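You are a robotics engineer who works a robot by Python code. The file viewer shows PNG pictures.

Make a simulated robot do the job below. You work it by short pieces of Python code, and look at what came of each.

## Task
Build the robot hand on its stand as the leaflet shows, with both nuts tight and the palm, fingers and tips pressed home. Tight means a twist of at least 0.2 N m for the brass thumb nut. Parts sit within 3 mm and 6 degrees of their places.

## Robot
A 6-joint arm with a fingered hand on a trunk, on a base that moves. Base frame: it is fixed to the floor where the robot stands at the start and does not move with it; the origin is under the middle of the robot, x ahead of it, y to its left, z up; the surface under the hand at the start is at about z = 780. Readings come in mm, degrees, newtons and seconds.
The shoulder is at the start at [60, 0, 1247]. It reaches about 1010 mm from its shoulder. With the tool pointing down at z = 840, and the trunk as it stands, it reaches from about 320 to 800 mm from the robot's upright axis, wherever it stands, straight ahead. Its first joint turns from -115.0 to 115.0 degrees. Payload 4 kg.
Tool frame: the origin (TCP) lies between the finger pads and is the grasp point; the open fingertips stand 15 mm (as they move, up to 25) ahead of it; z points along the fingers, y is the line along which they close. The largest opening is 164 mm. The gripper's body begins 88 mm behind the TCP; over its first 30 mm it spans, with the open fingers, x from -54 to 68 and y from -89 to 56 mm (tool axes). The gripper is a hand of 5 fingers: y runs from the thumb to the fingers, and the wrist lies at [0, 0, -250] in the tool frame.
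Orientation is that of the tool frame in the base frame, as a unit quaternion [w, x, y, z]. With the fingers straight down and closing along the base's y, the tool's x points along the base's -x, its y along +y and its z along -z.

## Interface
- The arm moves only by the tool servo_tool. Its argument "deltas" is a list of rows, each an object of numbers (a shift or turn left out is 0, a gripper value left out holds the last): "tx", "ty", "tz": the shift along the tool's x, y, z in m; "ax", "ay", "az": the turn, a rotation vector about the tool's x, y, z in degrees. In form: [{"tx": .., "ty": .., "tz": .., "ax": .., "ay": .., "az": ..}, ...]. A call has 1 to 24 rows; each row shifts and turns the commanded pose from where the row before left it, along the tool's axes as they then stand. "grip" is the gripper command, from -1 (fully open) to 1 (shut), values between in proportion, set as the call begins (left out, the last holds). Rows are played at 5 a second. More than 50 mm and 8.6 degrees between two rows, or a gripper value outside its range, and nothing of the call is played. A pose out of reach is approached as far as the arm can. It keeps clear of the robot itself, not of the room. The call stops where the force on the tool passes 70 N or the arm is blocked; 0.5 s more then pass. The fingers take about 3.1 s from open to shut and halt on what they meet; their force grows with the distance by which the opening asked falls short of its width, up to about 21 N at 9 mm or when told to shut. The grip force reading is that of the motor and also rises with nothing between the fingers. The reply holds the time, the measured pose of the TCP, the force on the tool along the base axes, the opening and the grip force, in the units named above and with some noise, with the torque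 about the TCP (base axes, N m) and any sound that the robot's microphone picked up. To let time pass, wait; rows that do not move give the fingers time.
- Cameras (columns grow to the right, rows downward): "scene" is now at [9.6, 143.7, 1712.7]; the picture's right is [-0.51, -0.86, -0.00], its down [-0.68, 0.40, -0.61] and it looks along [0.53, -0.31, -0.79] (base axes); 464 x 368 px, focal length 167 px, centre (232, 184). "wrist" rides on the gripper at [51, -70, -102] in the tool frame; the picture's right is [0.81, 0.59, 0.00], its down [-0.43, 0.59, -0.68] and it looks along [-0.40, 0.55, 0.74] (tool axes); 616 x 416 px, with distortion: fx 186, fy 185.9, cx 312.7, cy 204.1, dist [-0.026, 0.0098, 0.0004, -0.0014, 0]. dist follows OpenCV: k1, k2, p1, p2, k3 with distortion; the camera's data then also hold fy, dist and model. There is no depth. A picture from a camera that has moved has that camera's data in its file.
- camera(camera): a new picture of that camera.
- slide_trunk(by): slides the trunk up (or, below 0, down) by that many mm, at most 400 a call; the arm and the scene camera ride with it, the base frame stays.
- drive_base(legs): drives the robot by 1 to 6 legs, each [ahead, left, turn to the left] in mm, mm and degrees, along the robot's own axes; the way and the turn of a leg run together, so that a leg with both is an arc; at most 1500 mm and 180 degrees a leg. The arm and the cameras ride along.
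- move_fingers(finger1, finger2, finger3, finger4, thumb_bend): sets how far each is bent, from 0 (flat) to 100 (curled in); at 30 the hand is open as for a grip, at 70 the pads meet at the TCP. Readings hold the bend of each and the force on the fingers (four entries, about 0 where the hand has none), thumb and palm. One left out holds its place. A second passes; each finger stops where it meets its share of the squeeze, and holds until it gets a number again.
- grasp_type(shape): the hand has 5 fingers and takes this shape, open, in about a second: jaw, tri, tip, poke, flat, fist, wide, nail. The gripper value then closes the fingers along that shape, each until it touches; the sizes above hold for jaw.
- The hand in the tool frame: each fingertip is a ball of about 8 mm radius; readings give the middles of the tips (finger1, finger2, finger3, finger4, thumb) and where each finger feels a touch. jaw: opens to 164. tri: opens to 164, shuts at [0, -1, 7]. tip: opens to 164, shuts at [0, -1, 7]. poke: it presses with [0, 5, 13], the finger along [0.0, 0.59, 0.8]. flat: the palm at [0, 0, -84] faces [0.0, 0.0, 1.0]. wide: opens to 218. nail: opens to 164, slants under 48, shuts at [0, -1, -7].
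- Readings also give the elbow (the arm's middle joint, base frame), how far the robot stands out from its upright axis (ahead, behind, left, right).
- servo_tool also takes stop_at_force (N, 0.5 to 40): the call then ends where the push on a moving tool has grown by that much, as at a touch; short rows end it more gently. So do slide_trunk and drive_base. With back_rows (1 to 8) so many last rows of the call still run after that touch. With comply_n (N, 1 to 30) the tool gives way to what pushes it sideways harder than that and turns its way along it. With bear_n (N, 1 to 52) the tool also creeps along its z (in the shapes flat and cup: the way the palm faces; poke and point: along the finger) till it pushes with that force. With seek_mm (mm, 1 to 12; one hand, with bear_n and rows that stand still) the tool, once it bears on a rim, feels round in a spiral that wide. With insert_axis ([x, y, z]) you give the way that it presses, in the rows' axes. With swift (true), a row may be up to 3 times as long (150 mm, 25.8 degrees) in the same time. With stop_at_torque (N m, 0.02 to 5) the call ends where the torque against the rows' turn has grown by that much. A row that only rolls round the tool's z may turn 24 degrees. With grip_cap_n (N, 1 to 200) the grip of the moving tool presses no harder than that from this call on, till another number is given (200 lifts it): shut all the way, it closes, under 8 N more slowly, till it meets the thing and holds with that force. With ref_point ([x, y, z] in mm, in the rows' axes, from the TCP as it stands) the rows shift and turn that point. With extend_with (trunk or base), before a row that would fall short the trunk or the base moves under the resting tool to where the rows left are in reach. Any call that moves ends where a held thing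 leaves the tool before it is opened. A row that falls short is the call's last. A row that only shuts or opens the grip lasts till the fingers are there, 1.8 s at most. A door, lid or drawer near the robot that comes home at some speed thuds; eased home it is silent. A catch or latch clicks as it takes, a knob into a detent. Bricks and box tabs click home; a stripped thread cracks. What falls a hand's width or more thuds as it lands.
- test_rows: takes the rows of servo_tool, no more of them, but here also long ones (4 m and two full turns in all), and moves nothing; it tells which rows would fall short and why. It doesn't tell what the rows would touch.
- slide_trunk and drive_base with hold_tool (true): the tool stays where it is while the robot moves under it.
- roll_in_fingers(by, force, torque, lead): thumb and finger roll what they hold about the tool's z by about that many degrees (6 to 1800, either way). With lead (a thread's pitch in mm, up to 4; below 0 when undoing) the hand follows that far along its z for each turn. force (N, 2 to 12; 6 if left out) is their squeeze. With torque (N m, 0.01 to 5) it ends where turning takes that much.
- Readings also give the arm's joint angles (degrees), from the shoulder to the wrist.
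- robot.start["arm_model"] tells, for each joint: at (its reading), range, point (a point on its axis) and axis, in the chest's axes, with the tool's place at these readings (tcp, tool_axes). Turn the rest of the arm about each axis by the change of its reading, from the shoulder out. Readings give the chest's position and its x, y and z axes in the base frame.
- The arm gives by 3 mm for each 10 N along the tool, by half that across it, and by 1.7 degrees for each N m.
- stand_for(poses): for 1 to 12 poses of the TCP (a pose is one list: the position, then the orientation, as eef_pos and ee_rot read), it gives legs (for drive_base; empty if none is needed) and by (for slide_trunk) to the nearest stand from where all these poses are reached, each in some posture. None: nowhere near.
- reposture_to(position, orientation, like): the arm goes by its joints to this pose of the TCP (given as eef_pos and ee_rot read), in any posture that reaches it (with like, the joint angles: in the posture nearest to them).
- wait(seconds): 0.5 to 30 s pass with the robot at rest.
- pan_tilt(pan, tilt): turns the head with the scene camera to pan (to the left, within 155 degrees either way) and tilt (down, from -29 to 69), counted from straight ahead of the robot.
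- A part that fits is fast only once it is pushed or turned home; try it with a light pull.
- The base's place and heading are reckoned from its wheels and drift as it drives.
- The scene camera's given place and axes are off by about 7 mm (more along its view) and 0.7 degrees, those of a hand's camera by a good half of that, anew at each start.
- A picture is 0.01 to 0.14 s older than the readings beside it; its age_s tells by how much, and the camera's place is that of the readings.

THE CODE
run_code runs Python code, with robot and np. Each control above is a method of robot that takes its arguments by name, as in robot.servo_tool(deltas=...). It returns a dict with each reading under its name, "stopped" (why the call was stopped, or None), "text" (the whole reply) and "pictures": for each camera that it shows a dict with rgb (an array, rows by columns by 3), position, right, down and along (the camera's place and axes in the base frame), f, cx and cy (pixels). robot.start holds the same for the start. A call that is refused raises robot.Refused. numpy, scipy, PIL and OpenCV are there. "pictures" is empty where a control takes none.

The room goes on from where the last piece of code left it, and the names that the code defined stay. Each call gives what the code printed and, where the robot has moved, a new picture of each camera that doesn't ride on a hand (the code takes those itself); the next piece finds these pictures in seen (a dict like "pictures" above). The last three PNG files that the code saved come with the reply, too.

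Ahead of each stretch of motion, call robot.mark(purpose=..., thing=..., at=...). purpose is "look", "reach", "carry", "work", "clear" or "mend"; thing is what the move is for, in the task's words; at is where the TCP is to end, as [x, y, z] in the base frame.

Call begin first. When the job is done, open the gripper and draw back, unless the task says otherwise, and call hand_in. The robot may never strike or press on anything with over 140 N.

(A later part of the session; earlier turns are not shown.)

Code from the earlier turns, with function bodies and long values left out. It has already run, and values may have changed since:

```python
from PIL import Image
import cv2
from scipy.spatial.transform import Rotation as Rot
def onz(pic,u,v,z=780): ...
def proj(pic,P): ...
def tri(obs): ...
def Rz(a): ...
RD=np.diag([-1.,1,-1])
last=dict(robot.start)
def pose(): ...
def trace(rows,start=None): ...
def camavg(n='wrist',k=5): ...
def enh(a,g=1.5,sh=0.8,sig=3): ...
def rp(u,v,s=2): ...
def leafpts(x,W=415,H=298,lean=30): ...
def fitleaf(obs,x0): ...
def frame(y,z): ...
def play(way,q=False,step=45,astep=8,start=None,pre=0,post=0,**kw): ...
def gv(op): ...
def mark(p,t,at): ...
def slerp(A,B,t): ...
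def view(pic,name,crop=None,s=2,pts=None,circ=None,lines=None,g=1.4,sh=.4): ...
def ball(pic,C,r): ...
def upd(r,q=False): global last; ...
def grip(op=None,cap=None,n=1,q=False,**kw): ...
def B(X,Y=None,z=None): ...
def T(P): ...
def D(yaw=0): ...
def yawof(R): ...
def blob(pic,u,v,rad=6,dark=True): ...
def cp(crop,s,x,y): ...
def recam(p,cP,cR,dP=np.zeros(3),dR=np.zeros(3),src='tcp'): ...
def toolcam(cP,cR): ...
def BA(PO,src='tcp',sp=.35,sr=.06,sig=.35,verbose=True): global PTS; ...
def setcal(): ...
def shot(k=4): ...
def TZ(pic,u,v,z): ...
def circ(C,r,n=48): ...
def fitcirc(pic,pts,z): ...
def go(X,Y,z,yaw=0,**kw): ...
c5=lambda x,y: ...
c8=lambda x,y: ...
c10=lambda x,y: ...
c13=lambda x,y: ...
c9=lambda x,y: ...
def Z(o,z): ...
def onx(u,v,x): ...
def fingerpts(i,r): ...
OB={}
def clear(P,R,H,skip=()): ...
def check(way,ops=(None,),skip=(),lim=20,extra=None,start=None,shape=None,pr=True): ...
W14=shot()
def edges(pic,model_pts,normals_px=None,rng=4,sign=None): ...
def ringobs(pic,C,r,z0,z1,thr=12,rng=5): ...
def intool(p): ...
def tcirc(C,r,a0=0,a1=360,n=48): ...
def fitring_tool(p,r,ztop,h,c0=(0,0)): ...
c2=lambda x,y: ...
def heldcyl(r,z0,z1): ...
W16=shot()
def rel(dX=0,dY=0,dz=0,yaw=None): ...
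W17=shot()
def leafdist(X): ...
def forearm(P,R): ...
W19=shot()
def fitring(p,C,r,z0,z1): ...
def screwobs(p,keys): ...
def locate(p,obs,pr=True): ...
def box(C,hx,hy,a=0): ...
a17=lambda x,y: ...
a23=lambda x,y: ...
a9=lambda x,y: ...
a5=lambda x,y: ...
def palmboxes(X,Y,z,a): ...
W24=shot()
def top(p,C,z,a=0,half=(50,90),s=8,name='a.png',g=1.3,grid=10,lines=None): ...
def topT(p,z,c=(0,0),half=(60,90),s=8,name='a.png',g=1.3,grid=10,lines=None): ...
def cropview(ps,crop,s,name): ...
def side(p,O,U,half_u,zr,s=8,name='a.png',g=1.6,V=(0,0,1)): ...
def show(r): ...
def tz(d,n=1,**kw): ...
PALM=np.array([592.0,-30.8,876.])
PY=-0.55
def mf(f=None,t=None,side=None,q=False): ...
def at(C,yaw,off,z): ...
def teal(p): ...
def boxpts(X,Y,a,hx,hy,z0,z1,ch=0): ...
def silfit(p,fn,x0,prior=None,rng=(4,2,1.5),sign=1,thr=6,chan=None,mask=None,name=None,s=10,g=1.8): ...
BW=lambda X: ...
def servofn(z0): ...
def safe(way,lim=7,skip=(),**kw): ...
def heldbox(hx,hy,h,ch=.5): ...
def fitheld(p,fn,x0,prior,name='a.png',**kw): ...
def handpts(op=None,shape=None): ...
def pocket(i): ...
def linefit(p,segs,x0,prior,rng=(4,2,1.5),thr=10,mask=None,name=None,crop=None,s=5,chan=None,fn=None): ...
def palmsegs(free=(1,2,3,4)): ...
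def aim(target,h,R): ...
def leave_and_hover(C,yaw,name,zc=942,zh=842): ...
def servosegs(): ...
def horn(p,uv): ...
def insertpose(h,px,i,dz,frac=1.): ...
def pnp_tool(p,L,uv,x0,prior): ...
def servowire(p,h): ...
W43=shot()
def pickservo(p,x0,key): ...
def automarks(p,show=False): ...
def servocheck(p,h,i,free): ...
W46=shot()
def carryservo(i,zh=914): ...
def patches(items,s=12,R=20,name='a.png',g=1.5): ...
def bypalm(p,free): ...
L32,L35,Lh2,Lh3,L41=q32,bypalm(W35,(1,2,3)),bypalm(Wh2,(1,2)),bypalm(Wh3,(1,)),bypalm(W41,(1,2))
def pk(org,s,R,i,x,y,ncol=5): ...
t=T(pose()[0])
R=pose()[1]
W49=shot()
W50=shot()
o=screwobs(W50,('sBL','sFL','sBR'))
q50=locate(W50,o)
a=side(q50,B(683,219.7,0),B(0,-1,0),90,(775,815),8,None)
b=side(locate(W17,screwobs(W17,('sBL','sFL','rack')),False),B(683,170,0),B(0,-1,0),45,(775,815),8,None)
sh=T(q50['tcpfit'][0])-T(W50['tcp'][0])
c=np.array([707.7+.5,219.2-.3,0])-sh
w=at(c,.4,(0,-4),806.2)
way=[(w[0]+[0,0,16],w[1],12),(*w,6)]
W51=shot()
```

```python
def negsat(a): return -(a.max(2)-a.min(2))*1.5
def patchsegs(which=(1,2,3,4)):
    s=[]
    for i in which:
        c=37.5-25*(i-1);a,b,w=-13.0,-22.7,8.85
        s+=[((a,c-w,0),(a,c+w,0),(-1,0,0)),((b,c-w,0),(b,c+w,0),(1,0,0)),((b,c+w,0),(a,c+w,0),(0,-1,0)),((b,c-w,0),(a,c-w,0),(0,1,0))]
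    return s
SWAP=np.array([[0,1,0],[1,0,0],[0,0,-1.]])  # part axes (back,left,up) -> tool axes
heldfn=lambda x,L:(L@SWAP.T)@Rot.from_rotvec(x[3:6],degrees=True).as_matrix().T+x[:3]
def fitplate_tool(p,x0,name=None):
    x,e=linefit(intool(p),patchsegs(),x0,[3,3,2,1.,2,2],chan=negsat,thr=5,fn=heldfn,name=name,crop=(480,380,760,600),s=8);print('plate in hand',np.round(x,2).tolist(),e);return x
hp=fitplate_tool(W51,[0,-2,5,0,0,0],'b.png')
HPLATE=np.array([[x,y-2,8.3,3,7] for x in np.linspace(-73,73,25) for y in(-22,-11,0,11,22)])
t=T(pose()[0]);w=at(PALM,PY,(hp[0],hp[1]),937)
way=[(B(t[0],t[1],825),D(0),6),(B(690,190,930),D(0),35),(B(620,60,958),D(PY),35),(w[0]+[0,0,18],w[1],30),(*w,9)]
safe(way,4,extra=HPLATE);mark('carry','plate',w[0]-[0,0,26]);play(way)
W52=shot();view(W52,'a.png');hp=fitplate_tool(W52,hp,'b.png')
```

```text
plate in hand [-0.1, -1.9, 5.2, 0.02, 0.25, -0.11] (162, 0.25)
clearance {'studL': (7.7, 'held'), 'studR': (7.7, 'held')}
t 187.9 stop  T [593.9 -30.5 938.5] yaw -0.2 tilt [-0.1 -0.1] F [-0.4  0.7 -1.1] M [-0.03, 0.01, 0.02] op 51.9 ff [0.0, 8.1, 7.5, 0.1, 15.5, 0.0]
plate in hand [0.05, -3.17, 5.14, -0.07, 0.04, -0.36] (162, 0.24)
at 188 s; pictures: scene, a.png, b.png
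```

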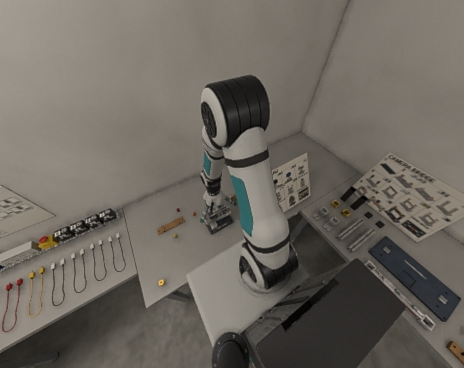

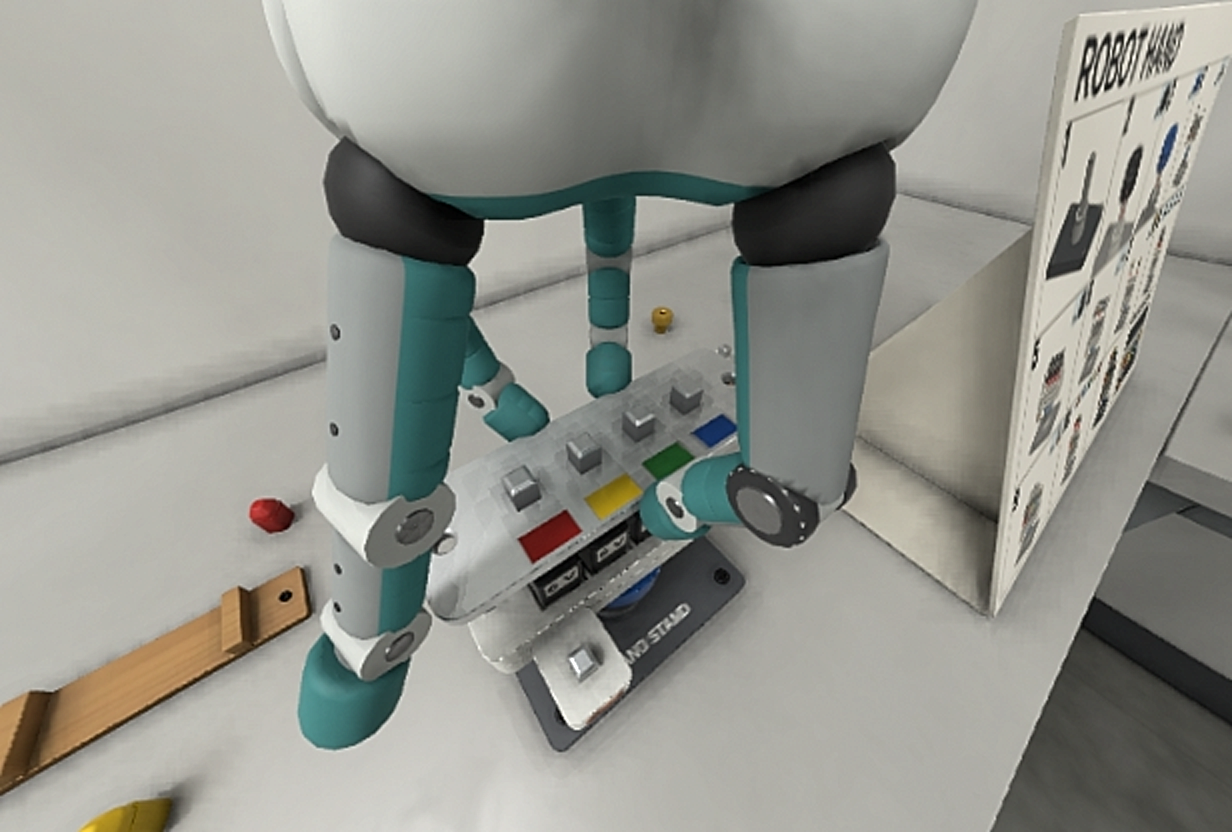

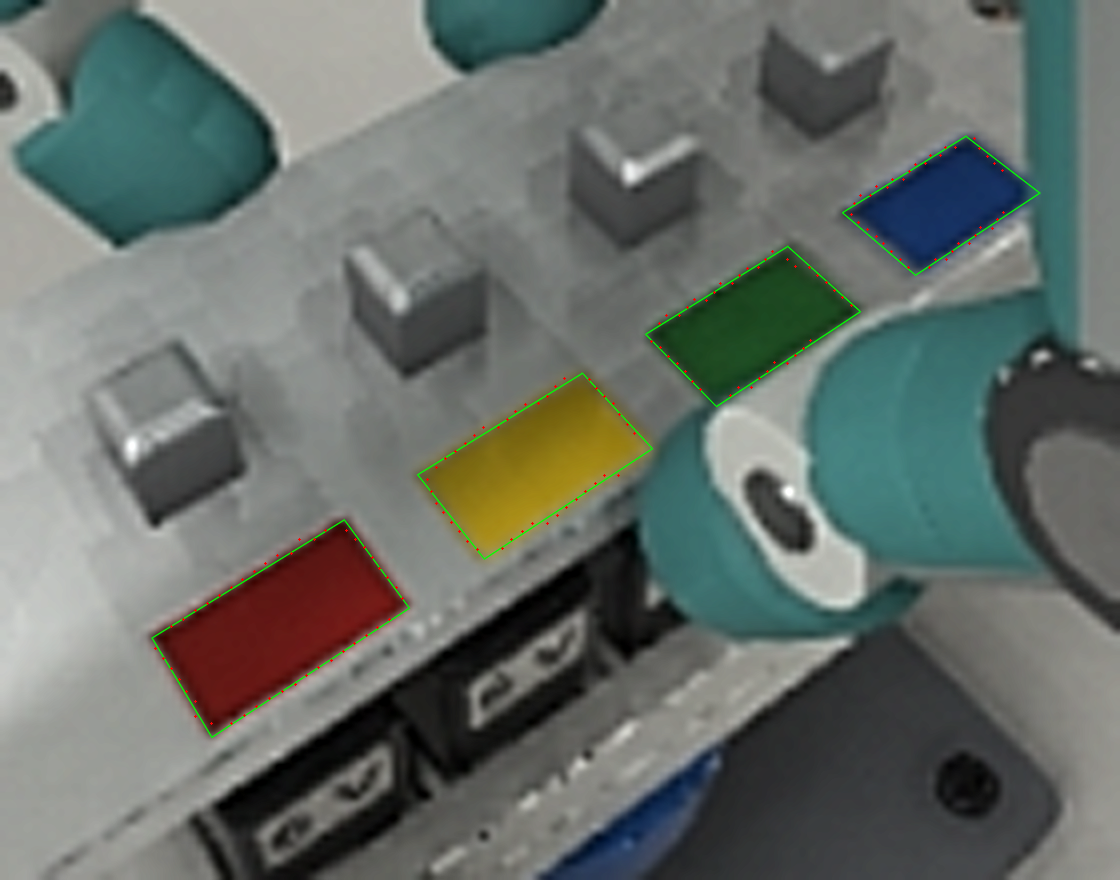

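```python
def matchmark(p,ref,X,rad=7,search=4):
    """find in p the point X (table axes) that is known in the located picture ref"""
    X=B(X);uv=proj(p,X)[0]
    if not(rad+search+2<uv[0]<614-rad-search and rad+search+2<uv[1]<414-rad-search): return None
    S=4;g=np.arange(-rad,rad+.01,1/S);uu,vv=np.meshgrid(g,g)
    e=np.array([onz(p,uv[0]+a,uv[1]+b,X[2]) for a,b in((0,0),(1,0),(0,1))]);m=proj(ref,e);A=np.stack([m[1]-m[0],m[2]-m[0]],1)
    r0=proj(ref,X)[0];t=cv2.remap(ref['rgb'],(r0[0]+A[0,0]*uu+A[0,1]*vv).astype(np.float32),(r0[1]+A[1,0]*uu+A[1,1]*vv).astype(np.float32),cv2.INTER_CUBIC).astype(np.float32)
    g2=np.arange(-rad-search,rad+search+.01,1/S);u2,v2=np.meshgrid(g2,g2);im=cv2.remap(p['rgb'],(uv[0]+u2).astype(np.float32),(uv[1]+v2).astype(np.float32),cv2.INTER_CUBIC).astype(np.float32)
    c=cv2.matchTemplate(im,t,cv2.TM_CCOEFF_NORMED);j,i=np.unravel_index(c.argmax(),c.shape)
    if not(0<i<c.shape[1]-1 and 0<j<c.shape[0]-1): return None
    di=(c[j,i-1]-c[j,i+1])/(2*(c[j,i-1]-2*c[j,i]+c[j,i+1]));dj=(c[j-1,i]-c[j+1,i])/(2*(c[j-1,i]-2*c[j,i]+c[j+1,i]))
    return uv+np.array([i+di,j+dj])/S-search,float(c.max())
REFS=[L32,L35,Lh2,Lh3,L41]
MARKS={'sFR':7,'sFL':7,'PEG':9,'nut2':7,'LBL':8,'rack':5,'SL':5}
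def marks2(p,skip=(),minc=.85):
    o={}
    for k,rad in MARKS.items():
        if k in skip: continue
        best=None
        for ref in REFS:
            u,v=proj(ref,B(PTS[k]))[0]
            if not(10<u<606 and 10<v<406): continue
            m=matchmark(p,ref,PTS[k],rad)
            if m and (best is None or m[1]>best[1]): best=m
        if best and best[1]>minc: o[k]=best[0];print(k,round(best[1],2),end='; ')
    print();return o
def shiftof(q): return T(q['tcpfit'][0])-T(q['tcp'][0])
q=locate(W52,marks2(W52,skip=('SL','rack','sFL')))
print('studs',PTS['SL'],PALM+Rz(PY)@[0,-66.5,43])
P,R=q['tcpfit'];Rh=Rot.from_rotvec(hp[3:],degrees=True).as_matrix()
for s_ in(1,-1): print('hole',T(P+R@(hp[:3]+Rh@[66.3*s_,0,0])))
view(q,'a.png',(400,330,780,600),7,pts=[P+R@(hp[:3]+Rh@[66.3*s_,0,0]) for s_ in(1,-1)]+[B(PTS['SL'])]);None
```

```text
sFR 0.97; PEG 0.95; nut2 0.99; LBL 0.97; 
fit T [594.76, -29.93, 939.78] shift [0.8 0.5 1.3] rot [-0.01, 0.06, -0.09] res [ 0.  -0.3  0.1  0.2 -0.   0.1 -0.1  0. ]
studs [592.8  35.9 919.4] [591.4 -97.3 919. ]
hole [591.5  36.4 934.6]
hole [591.7 -96.2 934.7]
at 188 s; pictures: a.png
```

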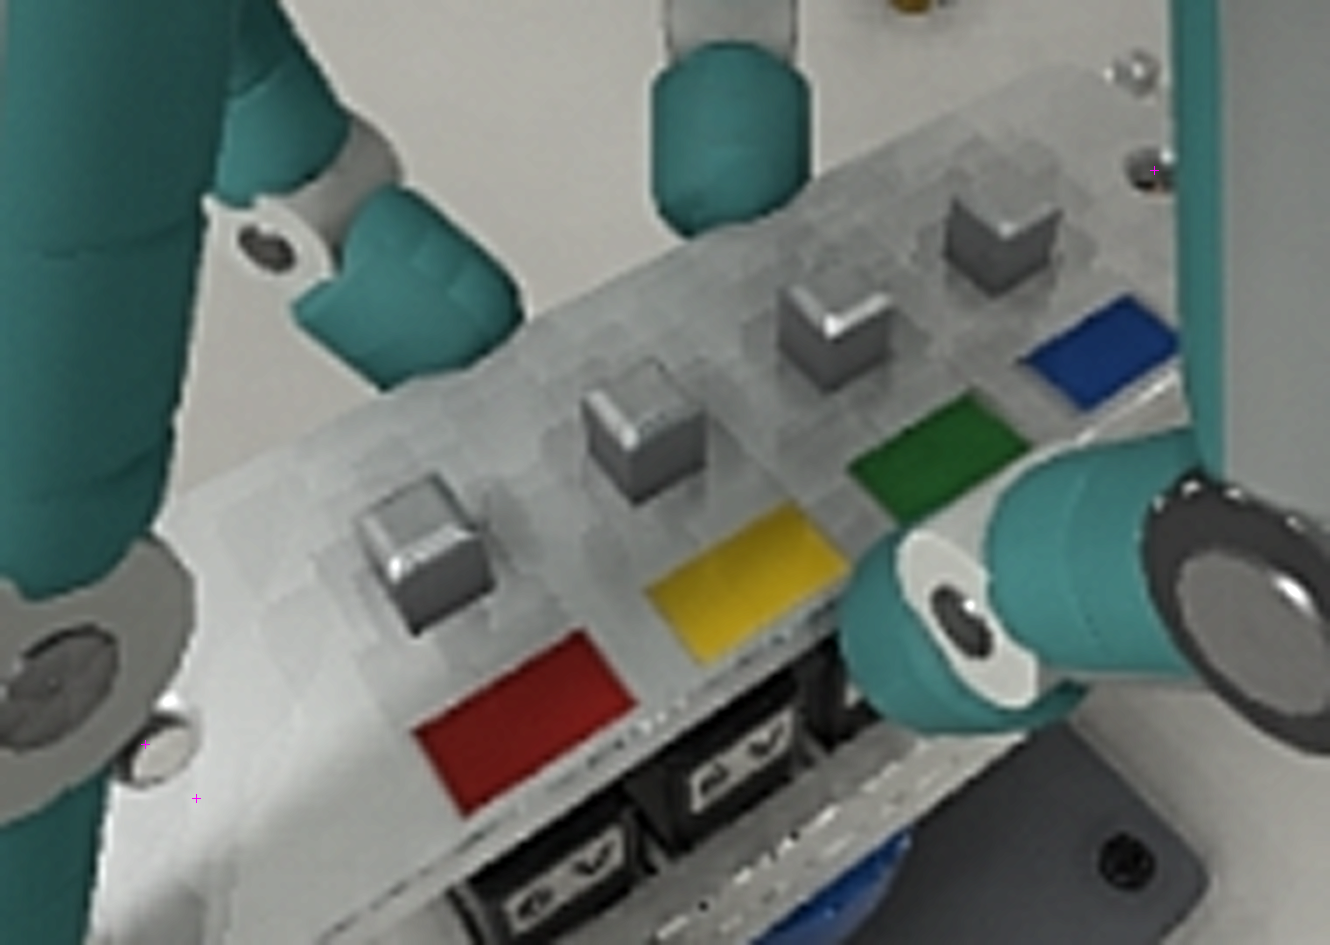

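```python
y=yawof(pose()[1])-.65
play([(*rel(.6,-.55,-6,y),3),(*rel(.6,-.55,-13,y),2),(*rel(.6,-.55,-33,y),3)],stop_at_force=4)
W53=shot();view(W53,'a.png',(400,300,800,640),6);None
```

```text
t 191.1 stop stopped in row 14: the force on the tool changed by as much as was ask T [594.  -30.9 914. ] yaw -1.1 tilt [-0.3 -0.2] F [ 0.  -0.5  1.2] M [0.0, 0.02, 0.04] op 52.3 ff [0.1, 8.8, 7.6, 0.0, 16.2, 0.0]
at 191 s; pictures: scene, a.png
```

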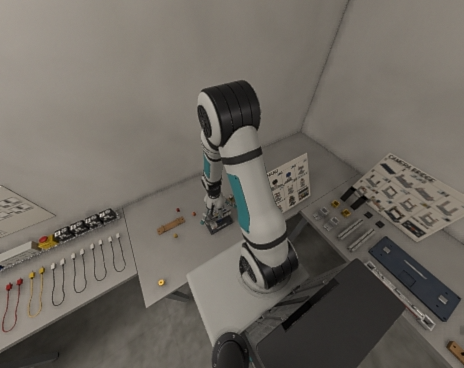

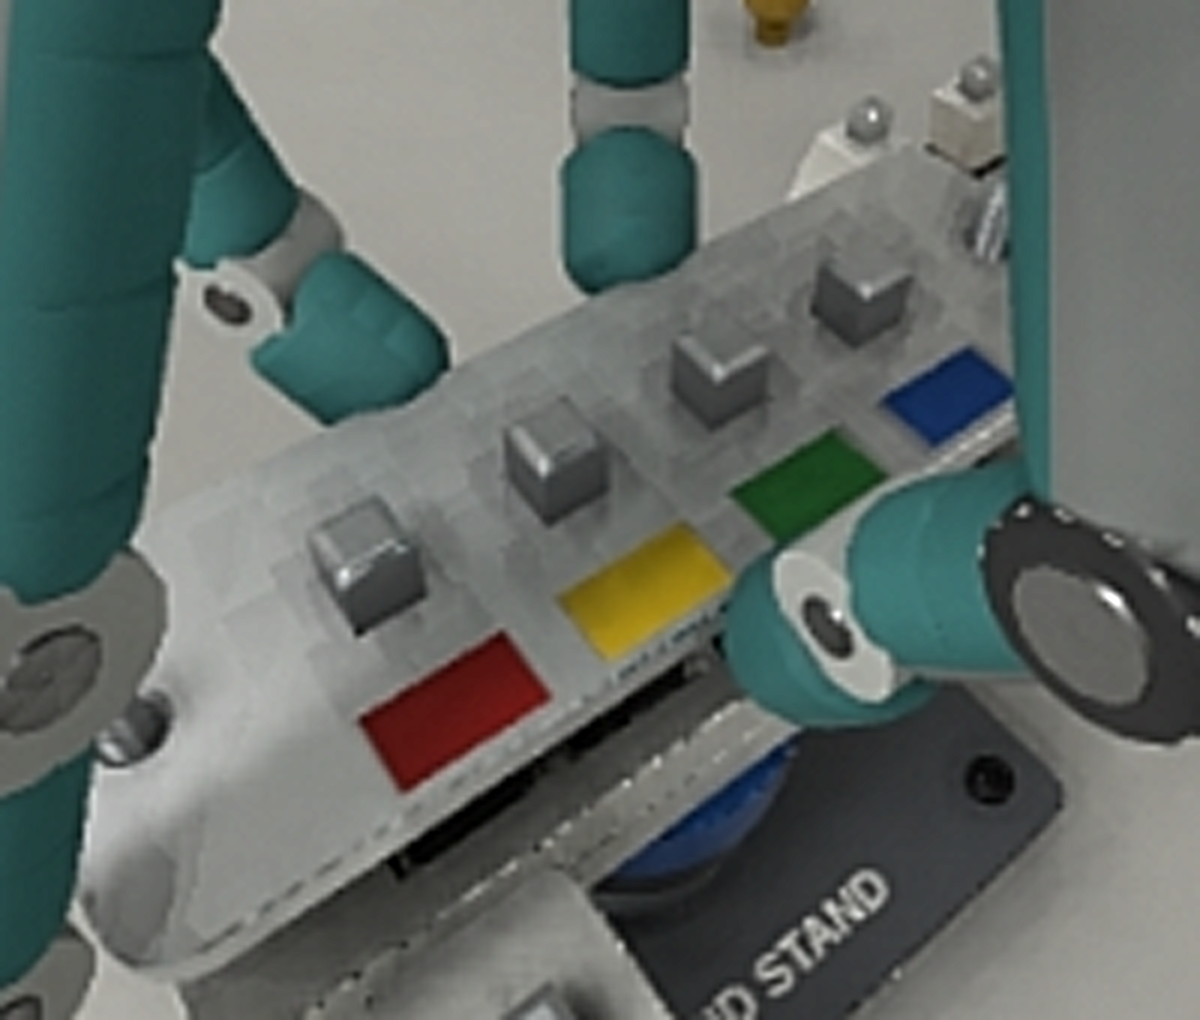

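```python
mark('clear','plate',B(594,-25,950))
grip(68)
t=T(pose()[0]);play([(B(t[0],t[1],t[2]+20),D(-1),10),(B(t[0]+2,t[1]+8,952),D(0),20)])
W54=shot();q54=locate(W54,marks2(W54,skip=('rack',)))
x,e=linefit(q54,patchsegs(),[592,-30.8,909,PY],[2,2,3,1],chan=negsat,thr=5);print('plate',np.round(x,2).tolist(),e)
view(W54,'a.png',(400,330,820,720),6)
o1=patches([(W46,(443.6,351,795)),(W43,(443.6,351,795)),(W19,(807,-268.4,795)),(W51,(807,-268.4,795)),(W24,(807,-268.4,795)),(W14,(807,-268.4,795))],s=10,R=25,name='b.png')
```

```text
t 192.8 stop  T [593.4 -31.3 914.5] yaw -1.1 tilt [-0.2 -0.1] F [ 0.3 -1.3  0.1] M [-0.06, 0.01, -0.01] op 68.0 ff [0.1, 0.0, 0.0, 0.0, 0.0, 0.1]
   tips [[25.1, 33.3, 7.6], [-24.8, 33.9, 5.7], [-0.3, -43.1, 7.6]] touch None
t 193.9 stop  T [594.7 -22.6 950.5] yaw -0.1 tilt [ 0.6 -0.3] F [-0.4 -0.2  0.4] M [-0.01, -0.0, 0.02] op 67.9 ff [0.0, 0.0, 0.0, 0.1, 0.0, 0.0]
sFR 0.98; sFL 0.99; PEG 0.96; nut2 0.99; LBL 0.96; SL 0.93; 
fit T [595.98, -21.87, 951.05] shift [1.3 0.7 0.6] rot [0.0, 0.09, -0.15] res [-0.3  0.   0.5  0.2 -0.1  0.2 -0.  -0.3 -0.2  0.   0.  -0.2]
plate [591.1, -30.79, 909.12, -0.87] (112, 0.27)
at 194 s; pictures: scene, a.png, b.png
```

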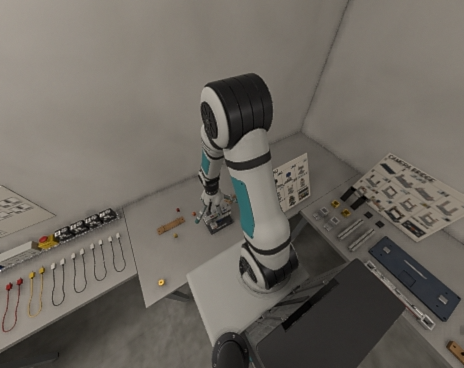

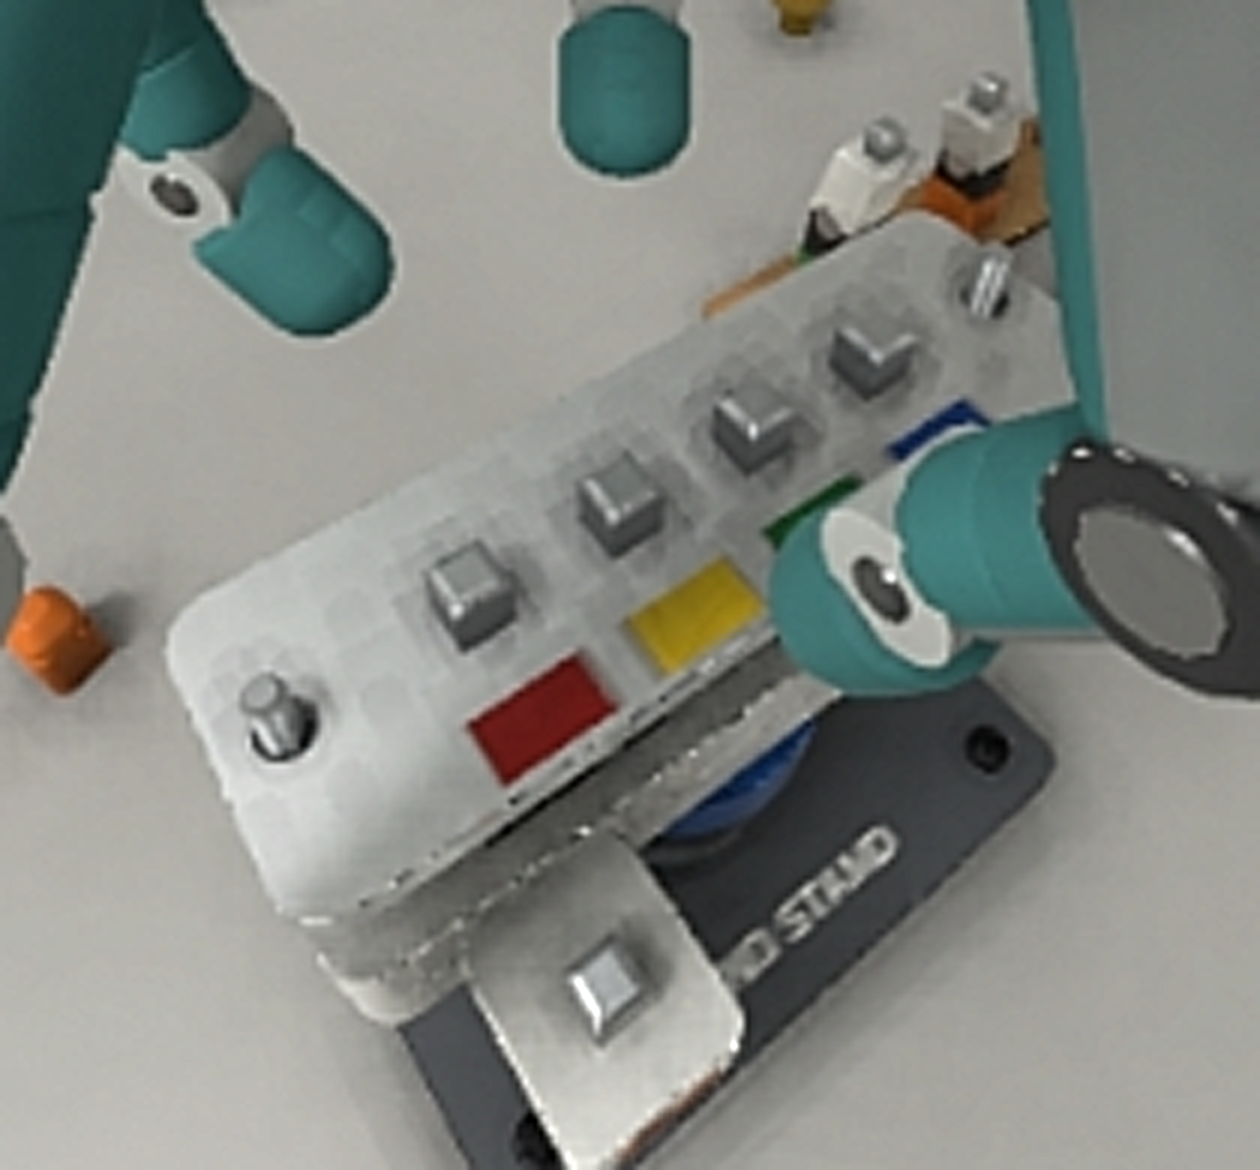

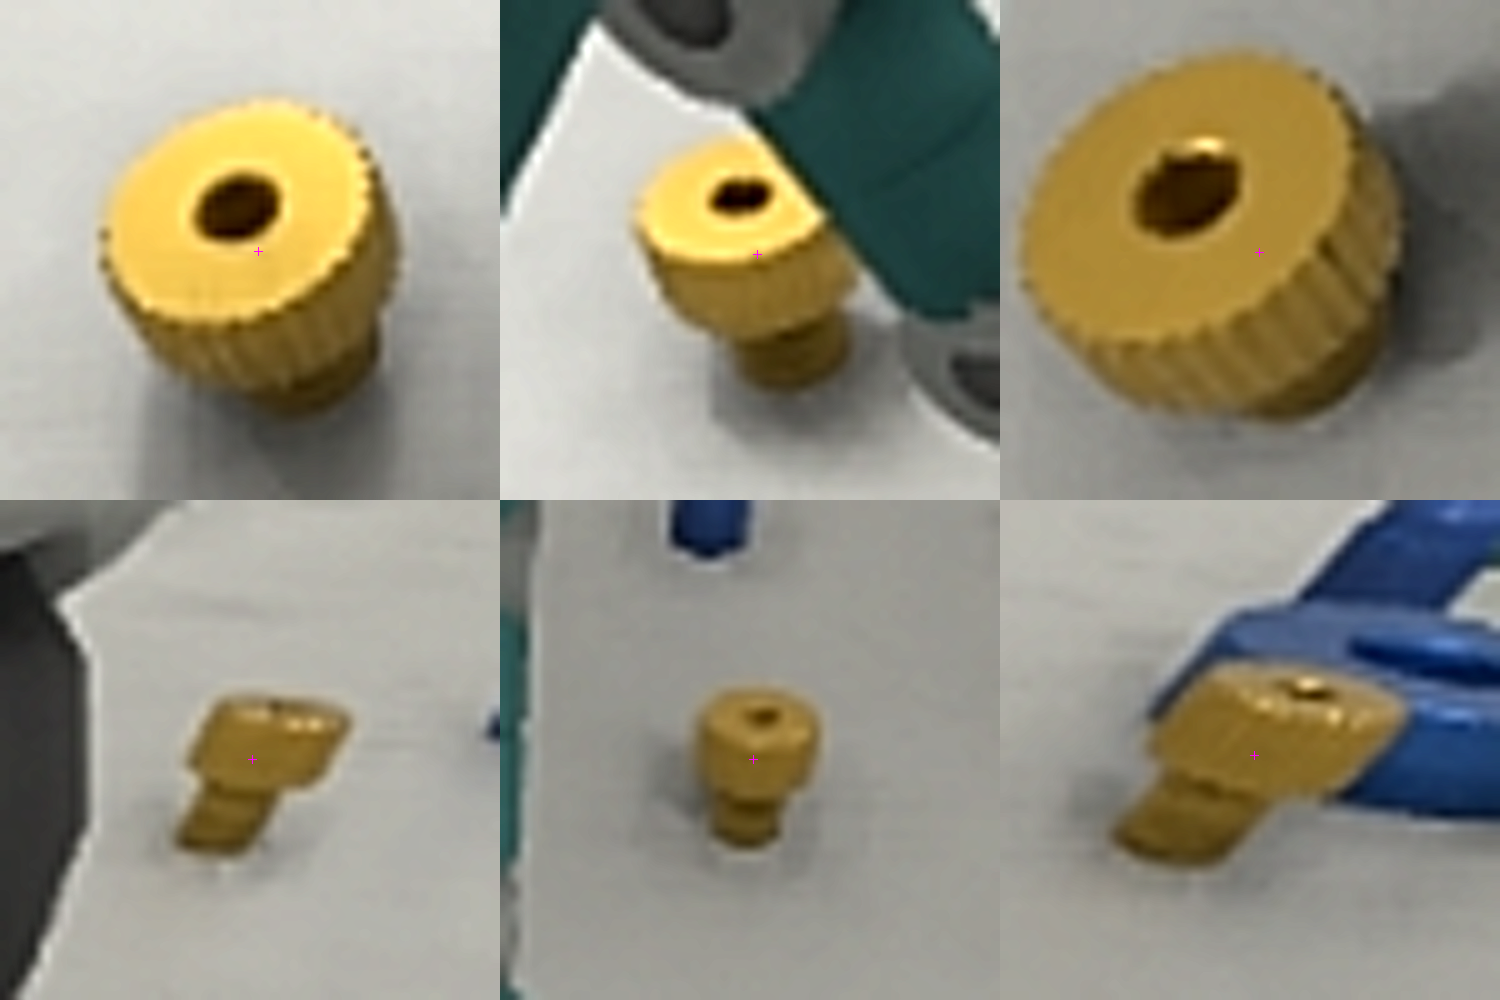

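```python
PLATE=np.array([591.1,-30.8,909.1]);PLY=-.87
for k in('s1','s2','s3','s4','studLs','studRs'): OB.pop(k)
OB['palm']=(*PALM[:2],850,909.3,25,75,PY);OB['pegs']=(*PLATE[:2],909,919,4.5,42,PY);OB['rest']=(708,220,780,798,16,82,0)
OB['tblock']=(PALM[0]-43,PALM[1]+45,850,872,16,14,PY);OB['tpeg']=(*PTS['PEG'][:2],870,881,4.5,4.5,0)
REFS.append(q54)
n1,e=tri([(W46,*pk(o1,10,25,0,238,208,3)),(W43,*pk(o1,10,25,1,741,197,3))]);n1=T(n1);print(n1,e,TZ(W46,471,481,804.8))
way=[(B(560,150,945),D(10)),(B(450,335,870),D(15)),(B(443.6,351,833),D(15),20)]
safe(way,7,ops=(68,40));mark('reach','brass thumb nut',B(443.6,351,806))
play(way,grip=gv(40))
W55=shot();view(W55,'a.png',(480,340,760,600),7);None
```

```text
[444.1 350.4 803.9] [0.4, 0.4] [444.7 349.6 804.8]
clearance {}
t 197.0 stop  T [444.1 350.4 835.2] yaw 14.9 tilt [-0.5  0.3] F [-1.1  0.6 -0.3] M [-0.0, -0.04, -0.01] op 40.3 ff [0.0, 0.0, 0.0, 0.0, 0.0, 0.1]
at 197 s; pictures: scene, a.png
```

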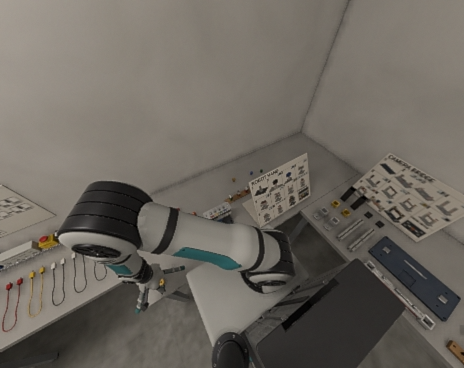

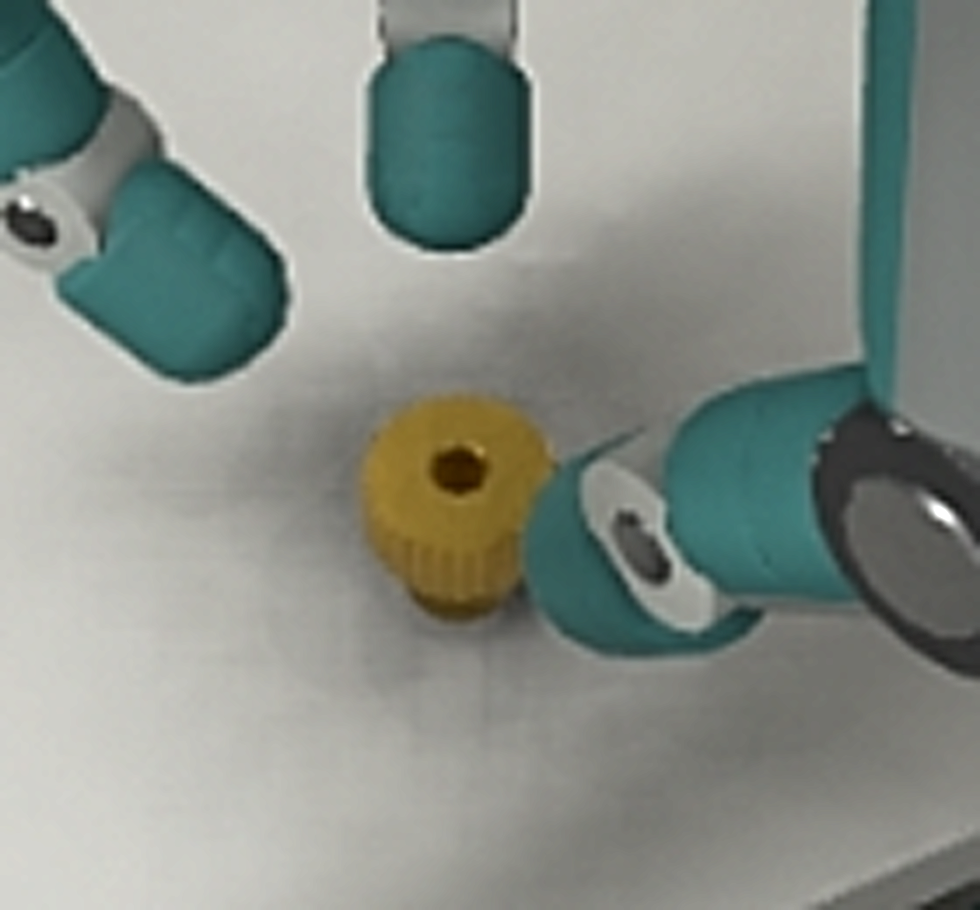

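```python
uv=cp((480,340),7,460,470);print(T(tri([(W55,*uv),(W46,*pk(o1,10,25,0,238,208,3)),(W43,*pk(o1,10,25,1,741,197,3))])[0]))
c=T(onz(W55,*uv,804.3));print(c,fitcirc(W55,[cp((480,340),7,*p) for p in((362,480),(390,420),(460,393),(530,415),(556,462),(440,547),(385,525))],804.3))
del OB['nut1']
play([(B(c[0],c[1],820),D(15),10),(B(c[0],c[1],805.8),D(15),6)],stop_at_force=3)
grip(cap=10,n=4)
W56=shot();view(W56,'a.png',(520,370,700,540),10);None
```

```text
[444.3 348.9 805.4]
[445.2 348.1 804.3] (array([445.5, 347.9,  12.1]), np.float64(0.45))
t 198.6 stop  T [445.1 348.6 806.2] yaw 15.0 tilt [-0.1 -0.2] F [ 0.4 -0.6  0.6] M [0.03, -0.02, 0.02] op 40.3 ff [0.0, 0.1, 0.0, 0.0, 0.0, 0.0]
t 201.1 stop  T [445.1 348.5 806.1] yaw 15.0 tilt [ 0.1 -0.2] F [ 0.2 -0.1  0.2] M [0.04, 0.03, 0.0] op 21.2 ff [0.0, 4.3, 3.4, 0.0, 6.2, 0.0]
   tips [[11.0, 15.7, 7.1], [-10.8, 15.6, 6.5], [0.2, -17.1, 5.5]] touch [None, [6.9, 10.4, 6.8], [-6.7, 11.0, 5.5], None, [-0.6, -11.2, 6.0]]
at 201 s; pictures: scene, a.png
```

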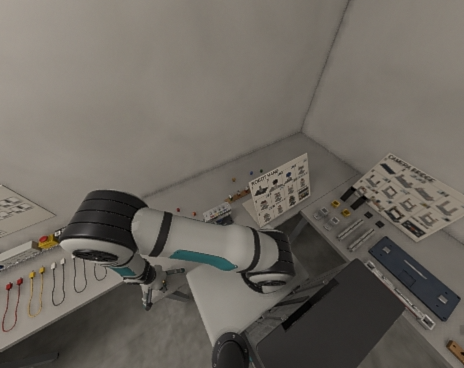

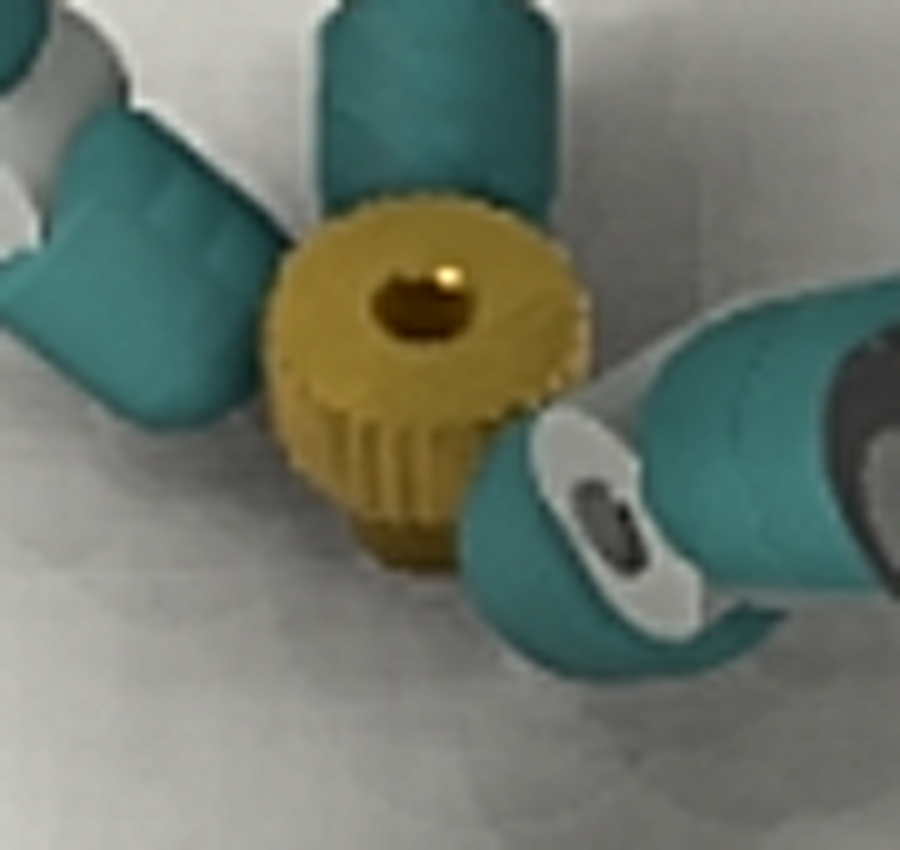

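```python
HNUT=np.array([[0,1,6,12,7],[0,1,18,6.5,7]])
t=T(pose()[0]);SLt=PTS['SL']
way=[(B(t[0],t[1],825),D(15),10),(B(520,220,945),D(8)),(B(585,70,968),D(0)),(B(SLt[0]-1,SLt[1],962),D(0),25),(B(SLt[0]-1,SLt[1],950),D(0),8)]
safe(way,4,extra=HNUT);mark('carry','brass thumb nut',B(SLt[0]-1,SLt[1],942));play(way)
W57=shot();view(W57,'a.png');view(W57,'b.png',(520,370,700,540),10);print(last['fingertips'],last['touch'])
```

```text
clearance {'studL': (7.5, 'held')}
t 204.6 stop  T [591.3  36.9 950.3] yaw 0.1 tilt [ 0.  -0.2] F [-0.3  0.4 -1.3] M [-0.01, -0.05, 0.01] op 20.5 ff [0.0, 5.0, 3.6, 0.0, 6.3, 0.1]
[[88.3, -29.0, 5.0], [11.0, 14.7, 6.7], [-10.2, 14.9, 6.7], [-88.5, -28.7, 5.2], [-0.4, -17.1, 6.4]] [None, [8.0, 11.3, 7.1], [-7.1, 10.7, 5.5], None, [-0.2, -11.8, 6.5]]
at 205 s; pictures: scene, a.png, b.png
```

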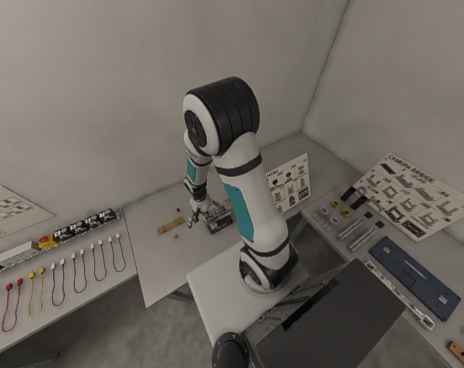

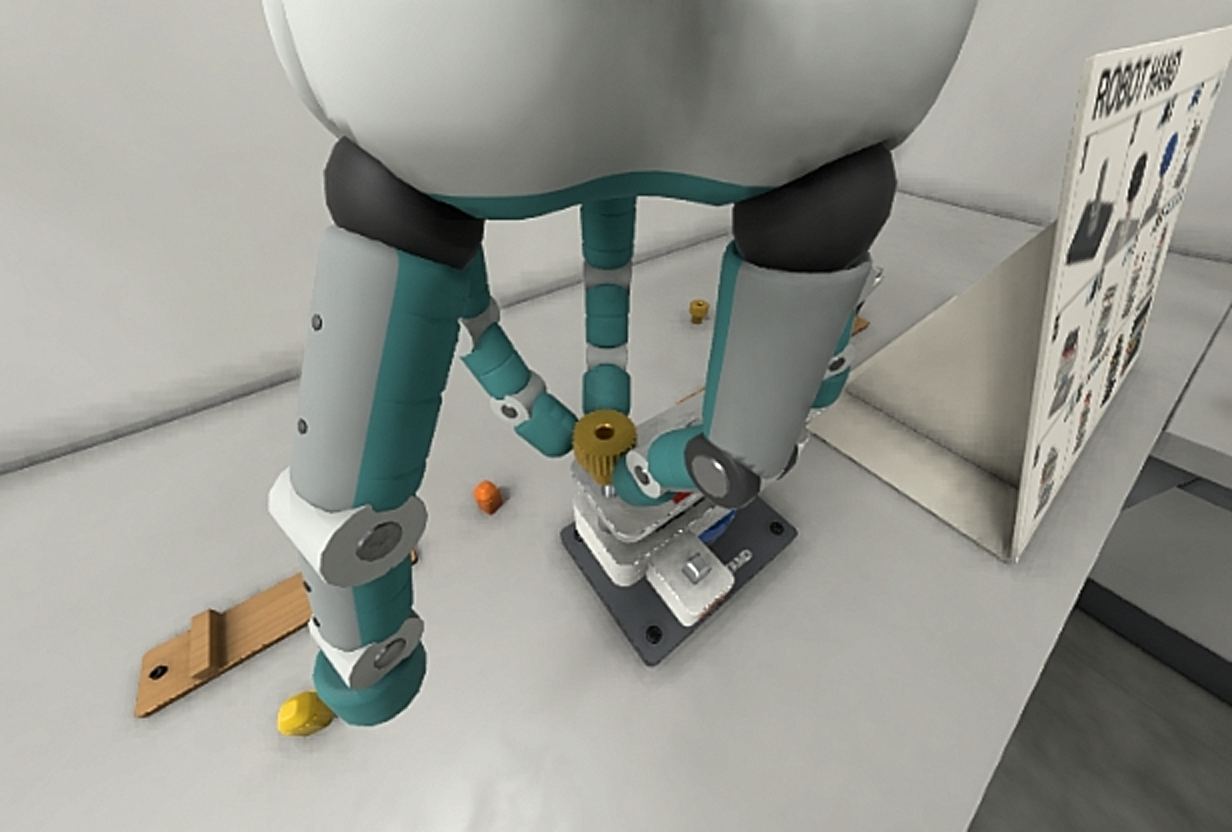

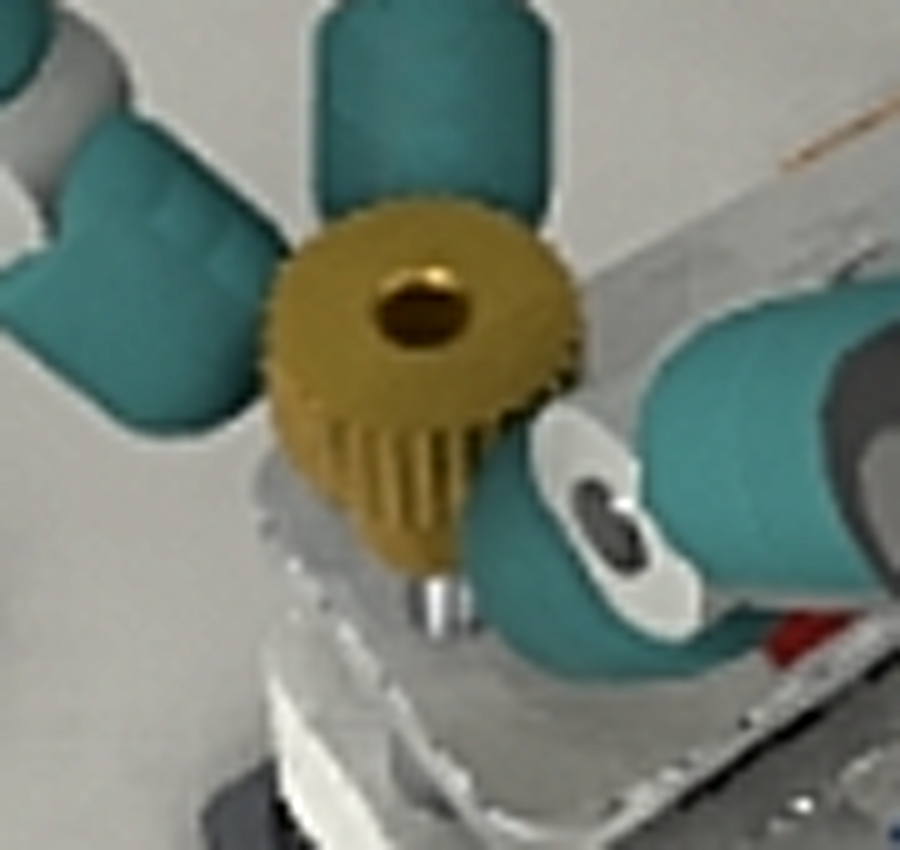

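```python
q=locate(W57,marks2(W57,skip=('SL','rack')))
ti=intool(W57)
def nutwire(c,zt,P=None,R=None):
    L=[tcirc((c[0],c[1],zt),12),tcirc((c[0],c[1],zt+10.5),12,-140,30),tcirc((c[0],c[1],zt+22.6),6.5,-140,30),tcirc((c[0],c[1],zt),3)]
    return L if P is None else [l@R.T+P for l in L]
for zt in(1,1.5,2.5): print(zt,onz(ti,*cp((520,370),10,423,309),zt))
hn=onz(ti,*cp((520,370),10,423,309),1.5)
P,R=q['tcpfit'];print('nut foot',T(P+R@(hn+[0,0,22.6])),'stud',SLt)
view(q,'a.png',(550,390,670,520),14,lines=nutwire(hn,1.5,P,R)+[circ(SLt,2.8),circ(SLt-[0,0,10.3],2.8)]);None
```

```text
sFR 0.97; nut2 0.99; LBL 0.96; 
fit T [591.99, 36.9, 950.74] shift [0.7 0.  0.4] rot [-0.03, -0.03, -0.08] res [ 0.2 -0.  -0.3  0.1 -0.   0. ]
1 [0.3 1.2 1. ]
1.5 [0.1 1.6 1.5]
2.5 [-0.4  2.3  2.5]
nut foot [593.6  36.9 926.6] stud [592.8  35.9 919.4]
at 205 s; pictures: a.png
```

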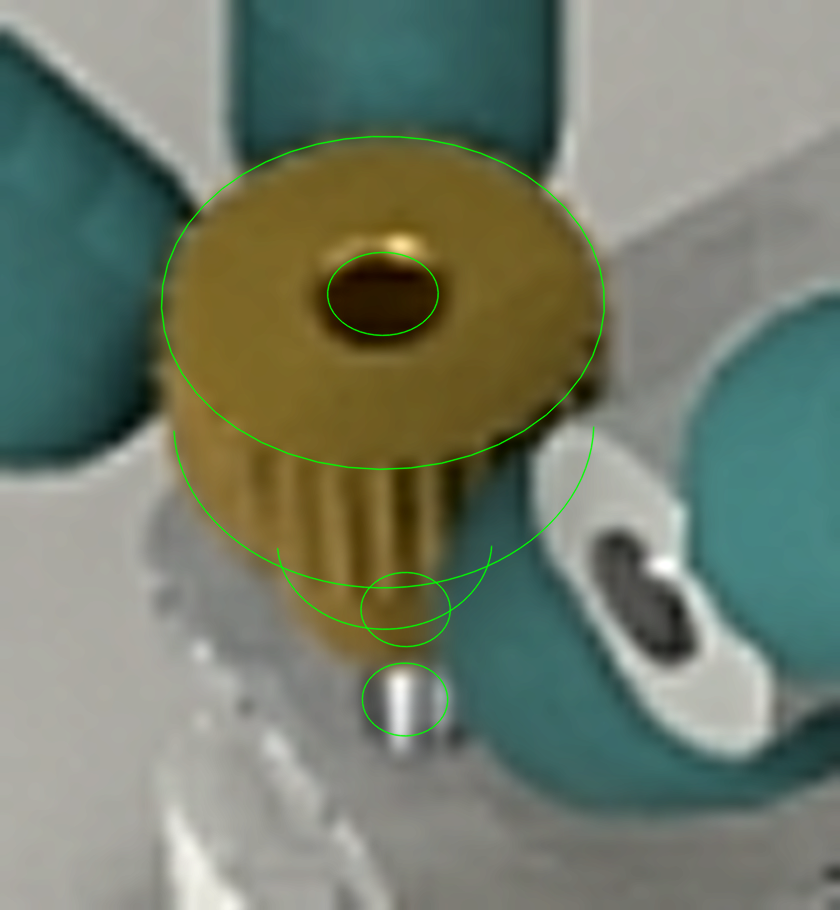

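```python
def nutwire2(C,Rn=np.eye(3),H=22.6,hh=10.5,rn=6.5,rh=12):
    return [tcirc((0,0,0),rh)@Rn.T+C,tcirc((0,0,hh),rh)@Rn.T+C,tcirc((0,0,H),rn)@Rn.T+C]
a=view(W55,None,(570,450,650,530),12,lines=nutwire2(onz(W55,*cp((480,340),7,460,468),804.5),RD),g=1.6)
b=view(W46,None,(434,450,514,530),12,lines=nutwire2(onz(W46,*pk(o1,10,25,0,238,208,3),804.5),RD),g=1.3)
c=view(W43,None,(430,345,510,425),12,lines=nutwire2(onz(W43,*pk(o1,10,25,1,741,197,3),804.5),RD),g=1.3)
d=view(W19,None,(390,494,470,574),12,lines=nutwire2(onz(W19,*pk(o1,10,25,2,1188,193,3),804.5),RD),g=1.6)
e=view(intool(W56),None,(564,406,644,486),12,lines=nutwire2(onz(intool(W56),*cp((520,370),10,424,303),1.5)),g=1.8)
f=view(intool(W57),None,(564,406,644,486),12,lines=nutwire2(hn),g=1.8)
Image.fromarray(np.vstack([np.hstack([a,b,c]),np.hstack([d,e,f])])).save('a.png')
```

```text
at 205 s; pictures: a.png
```

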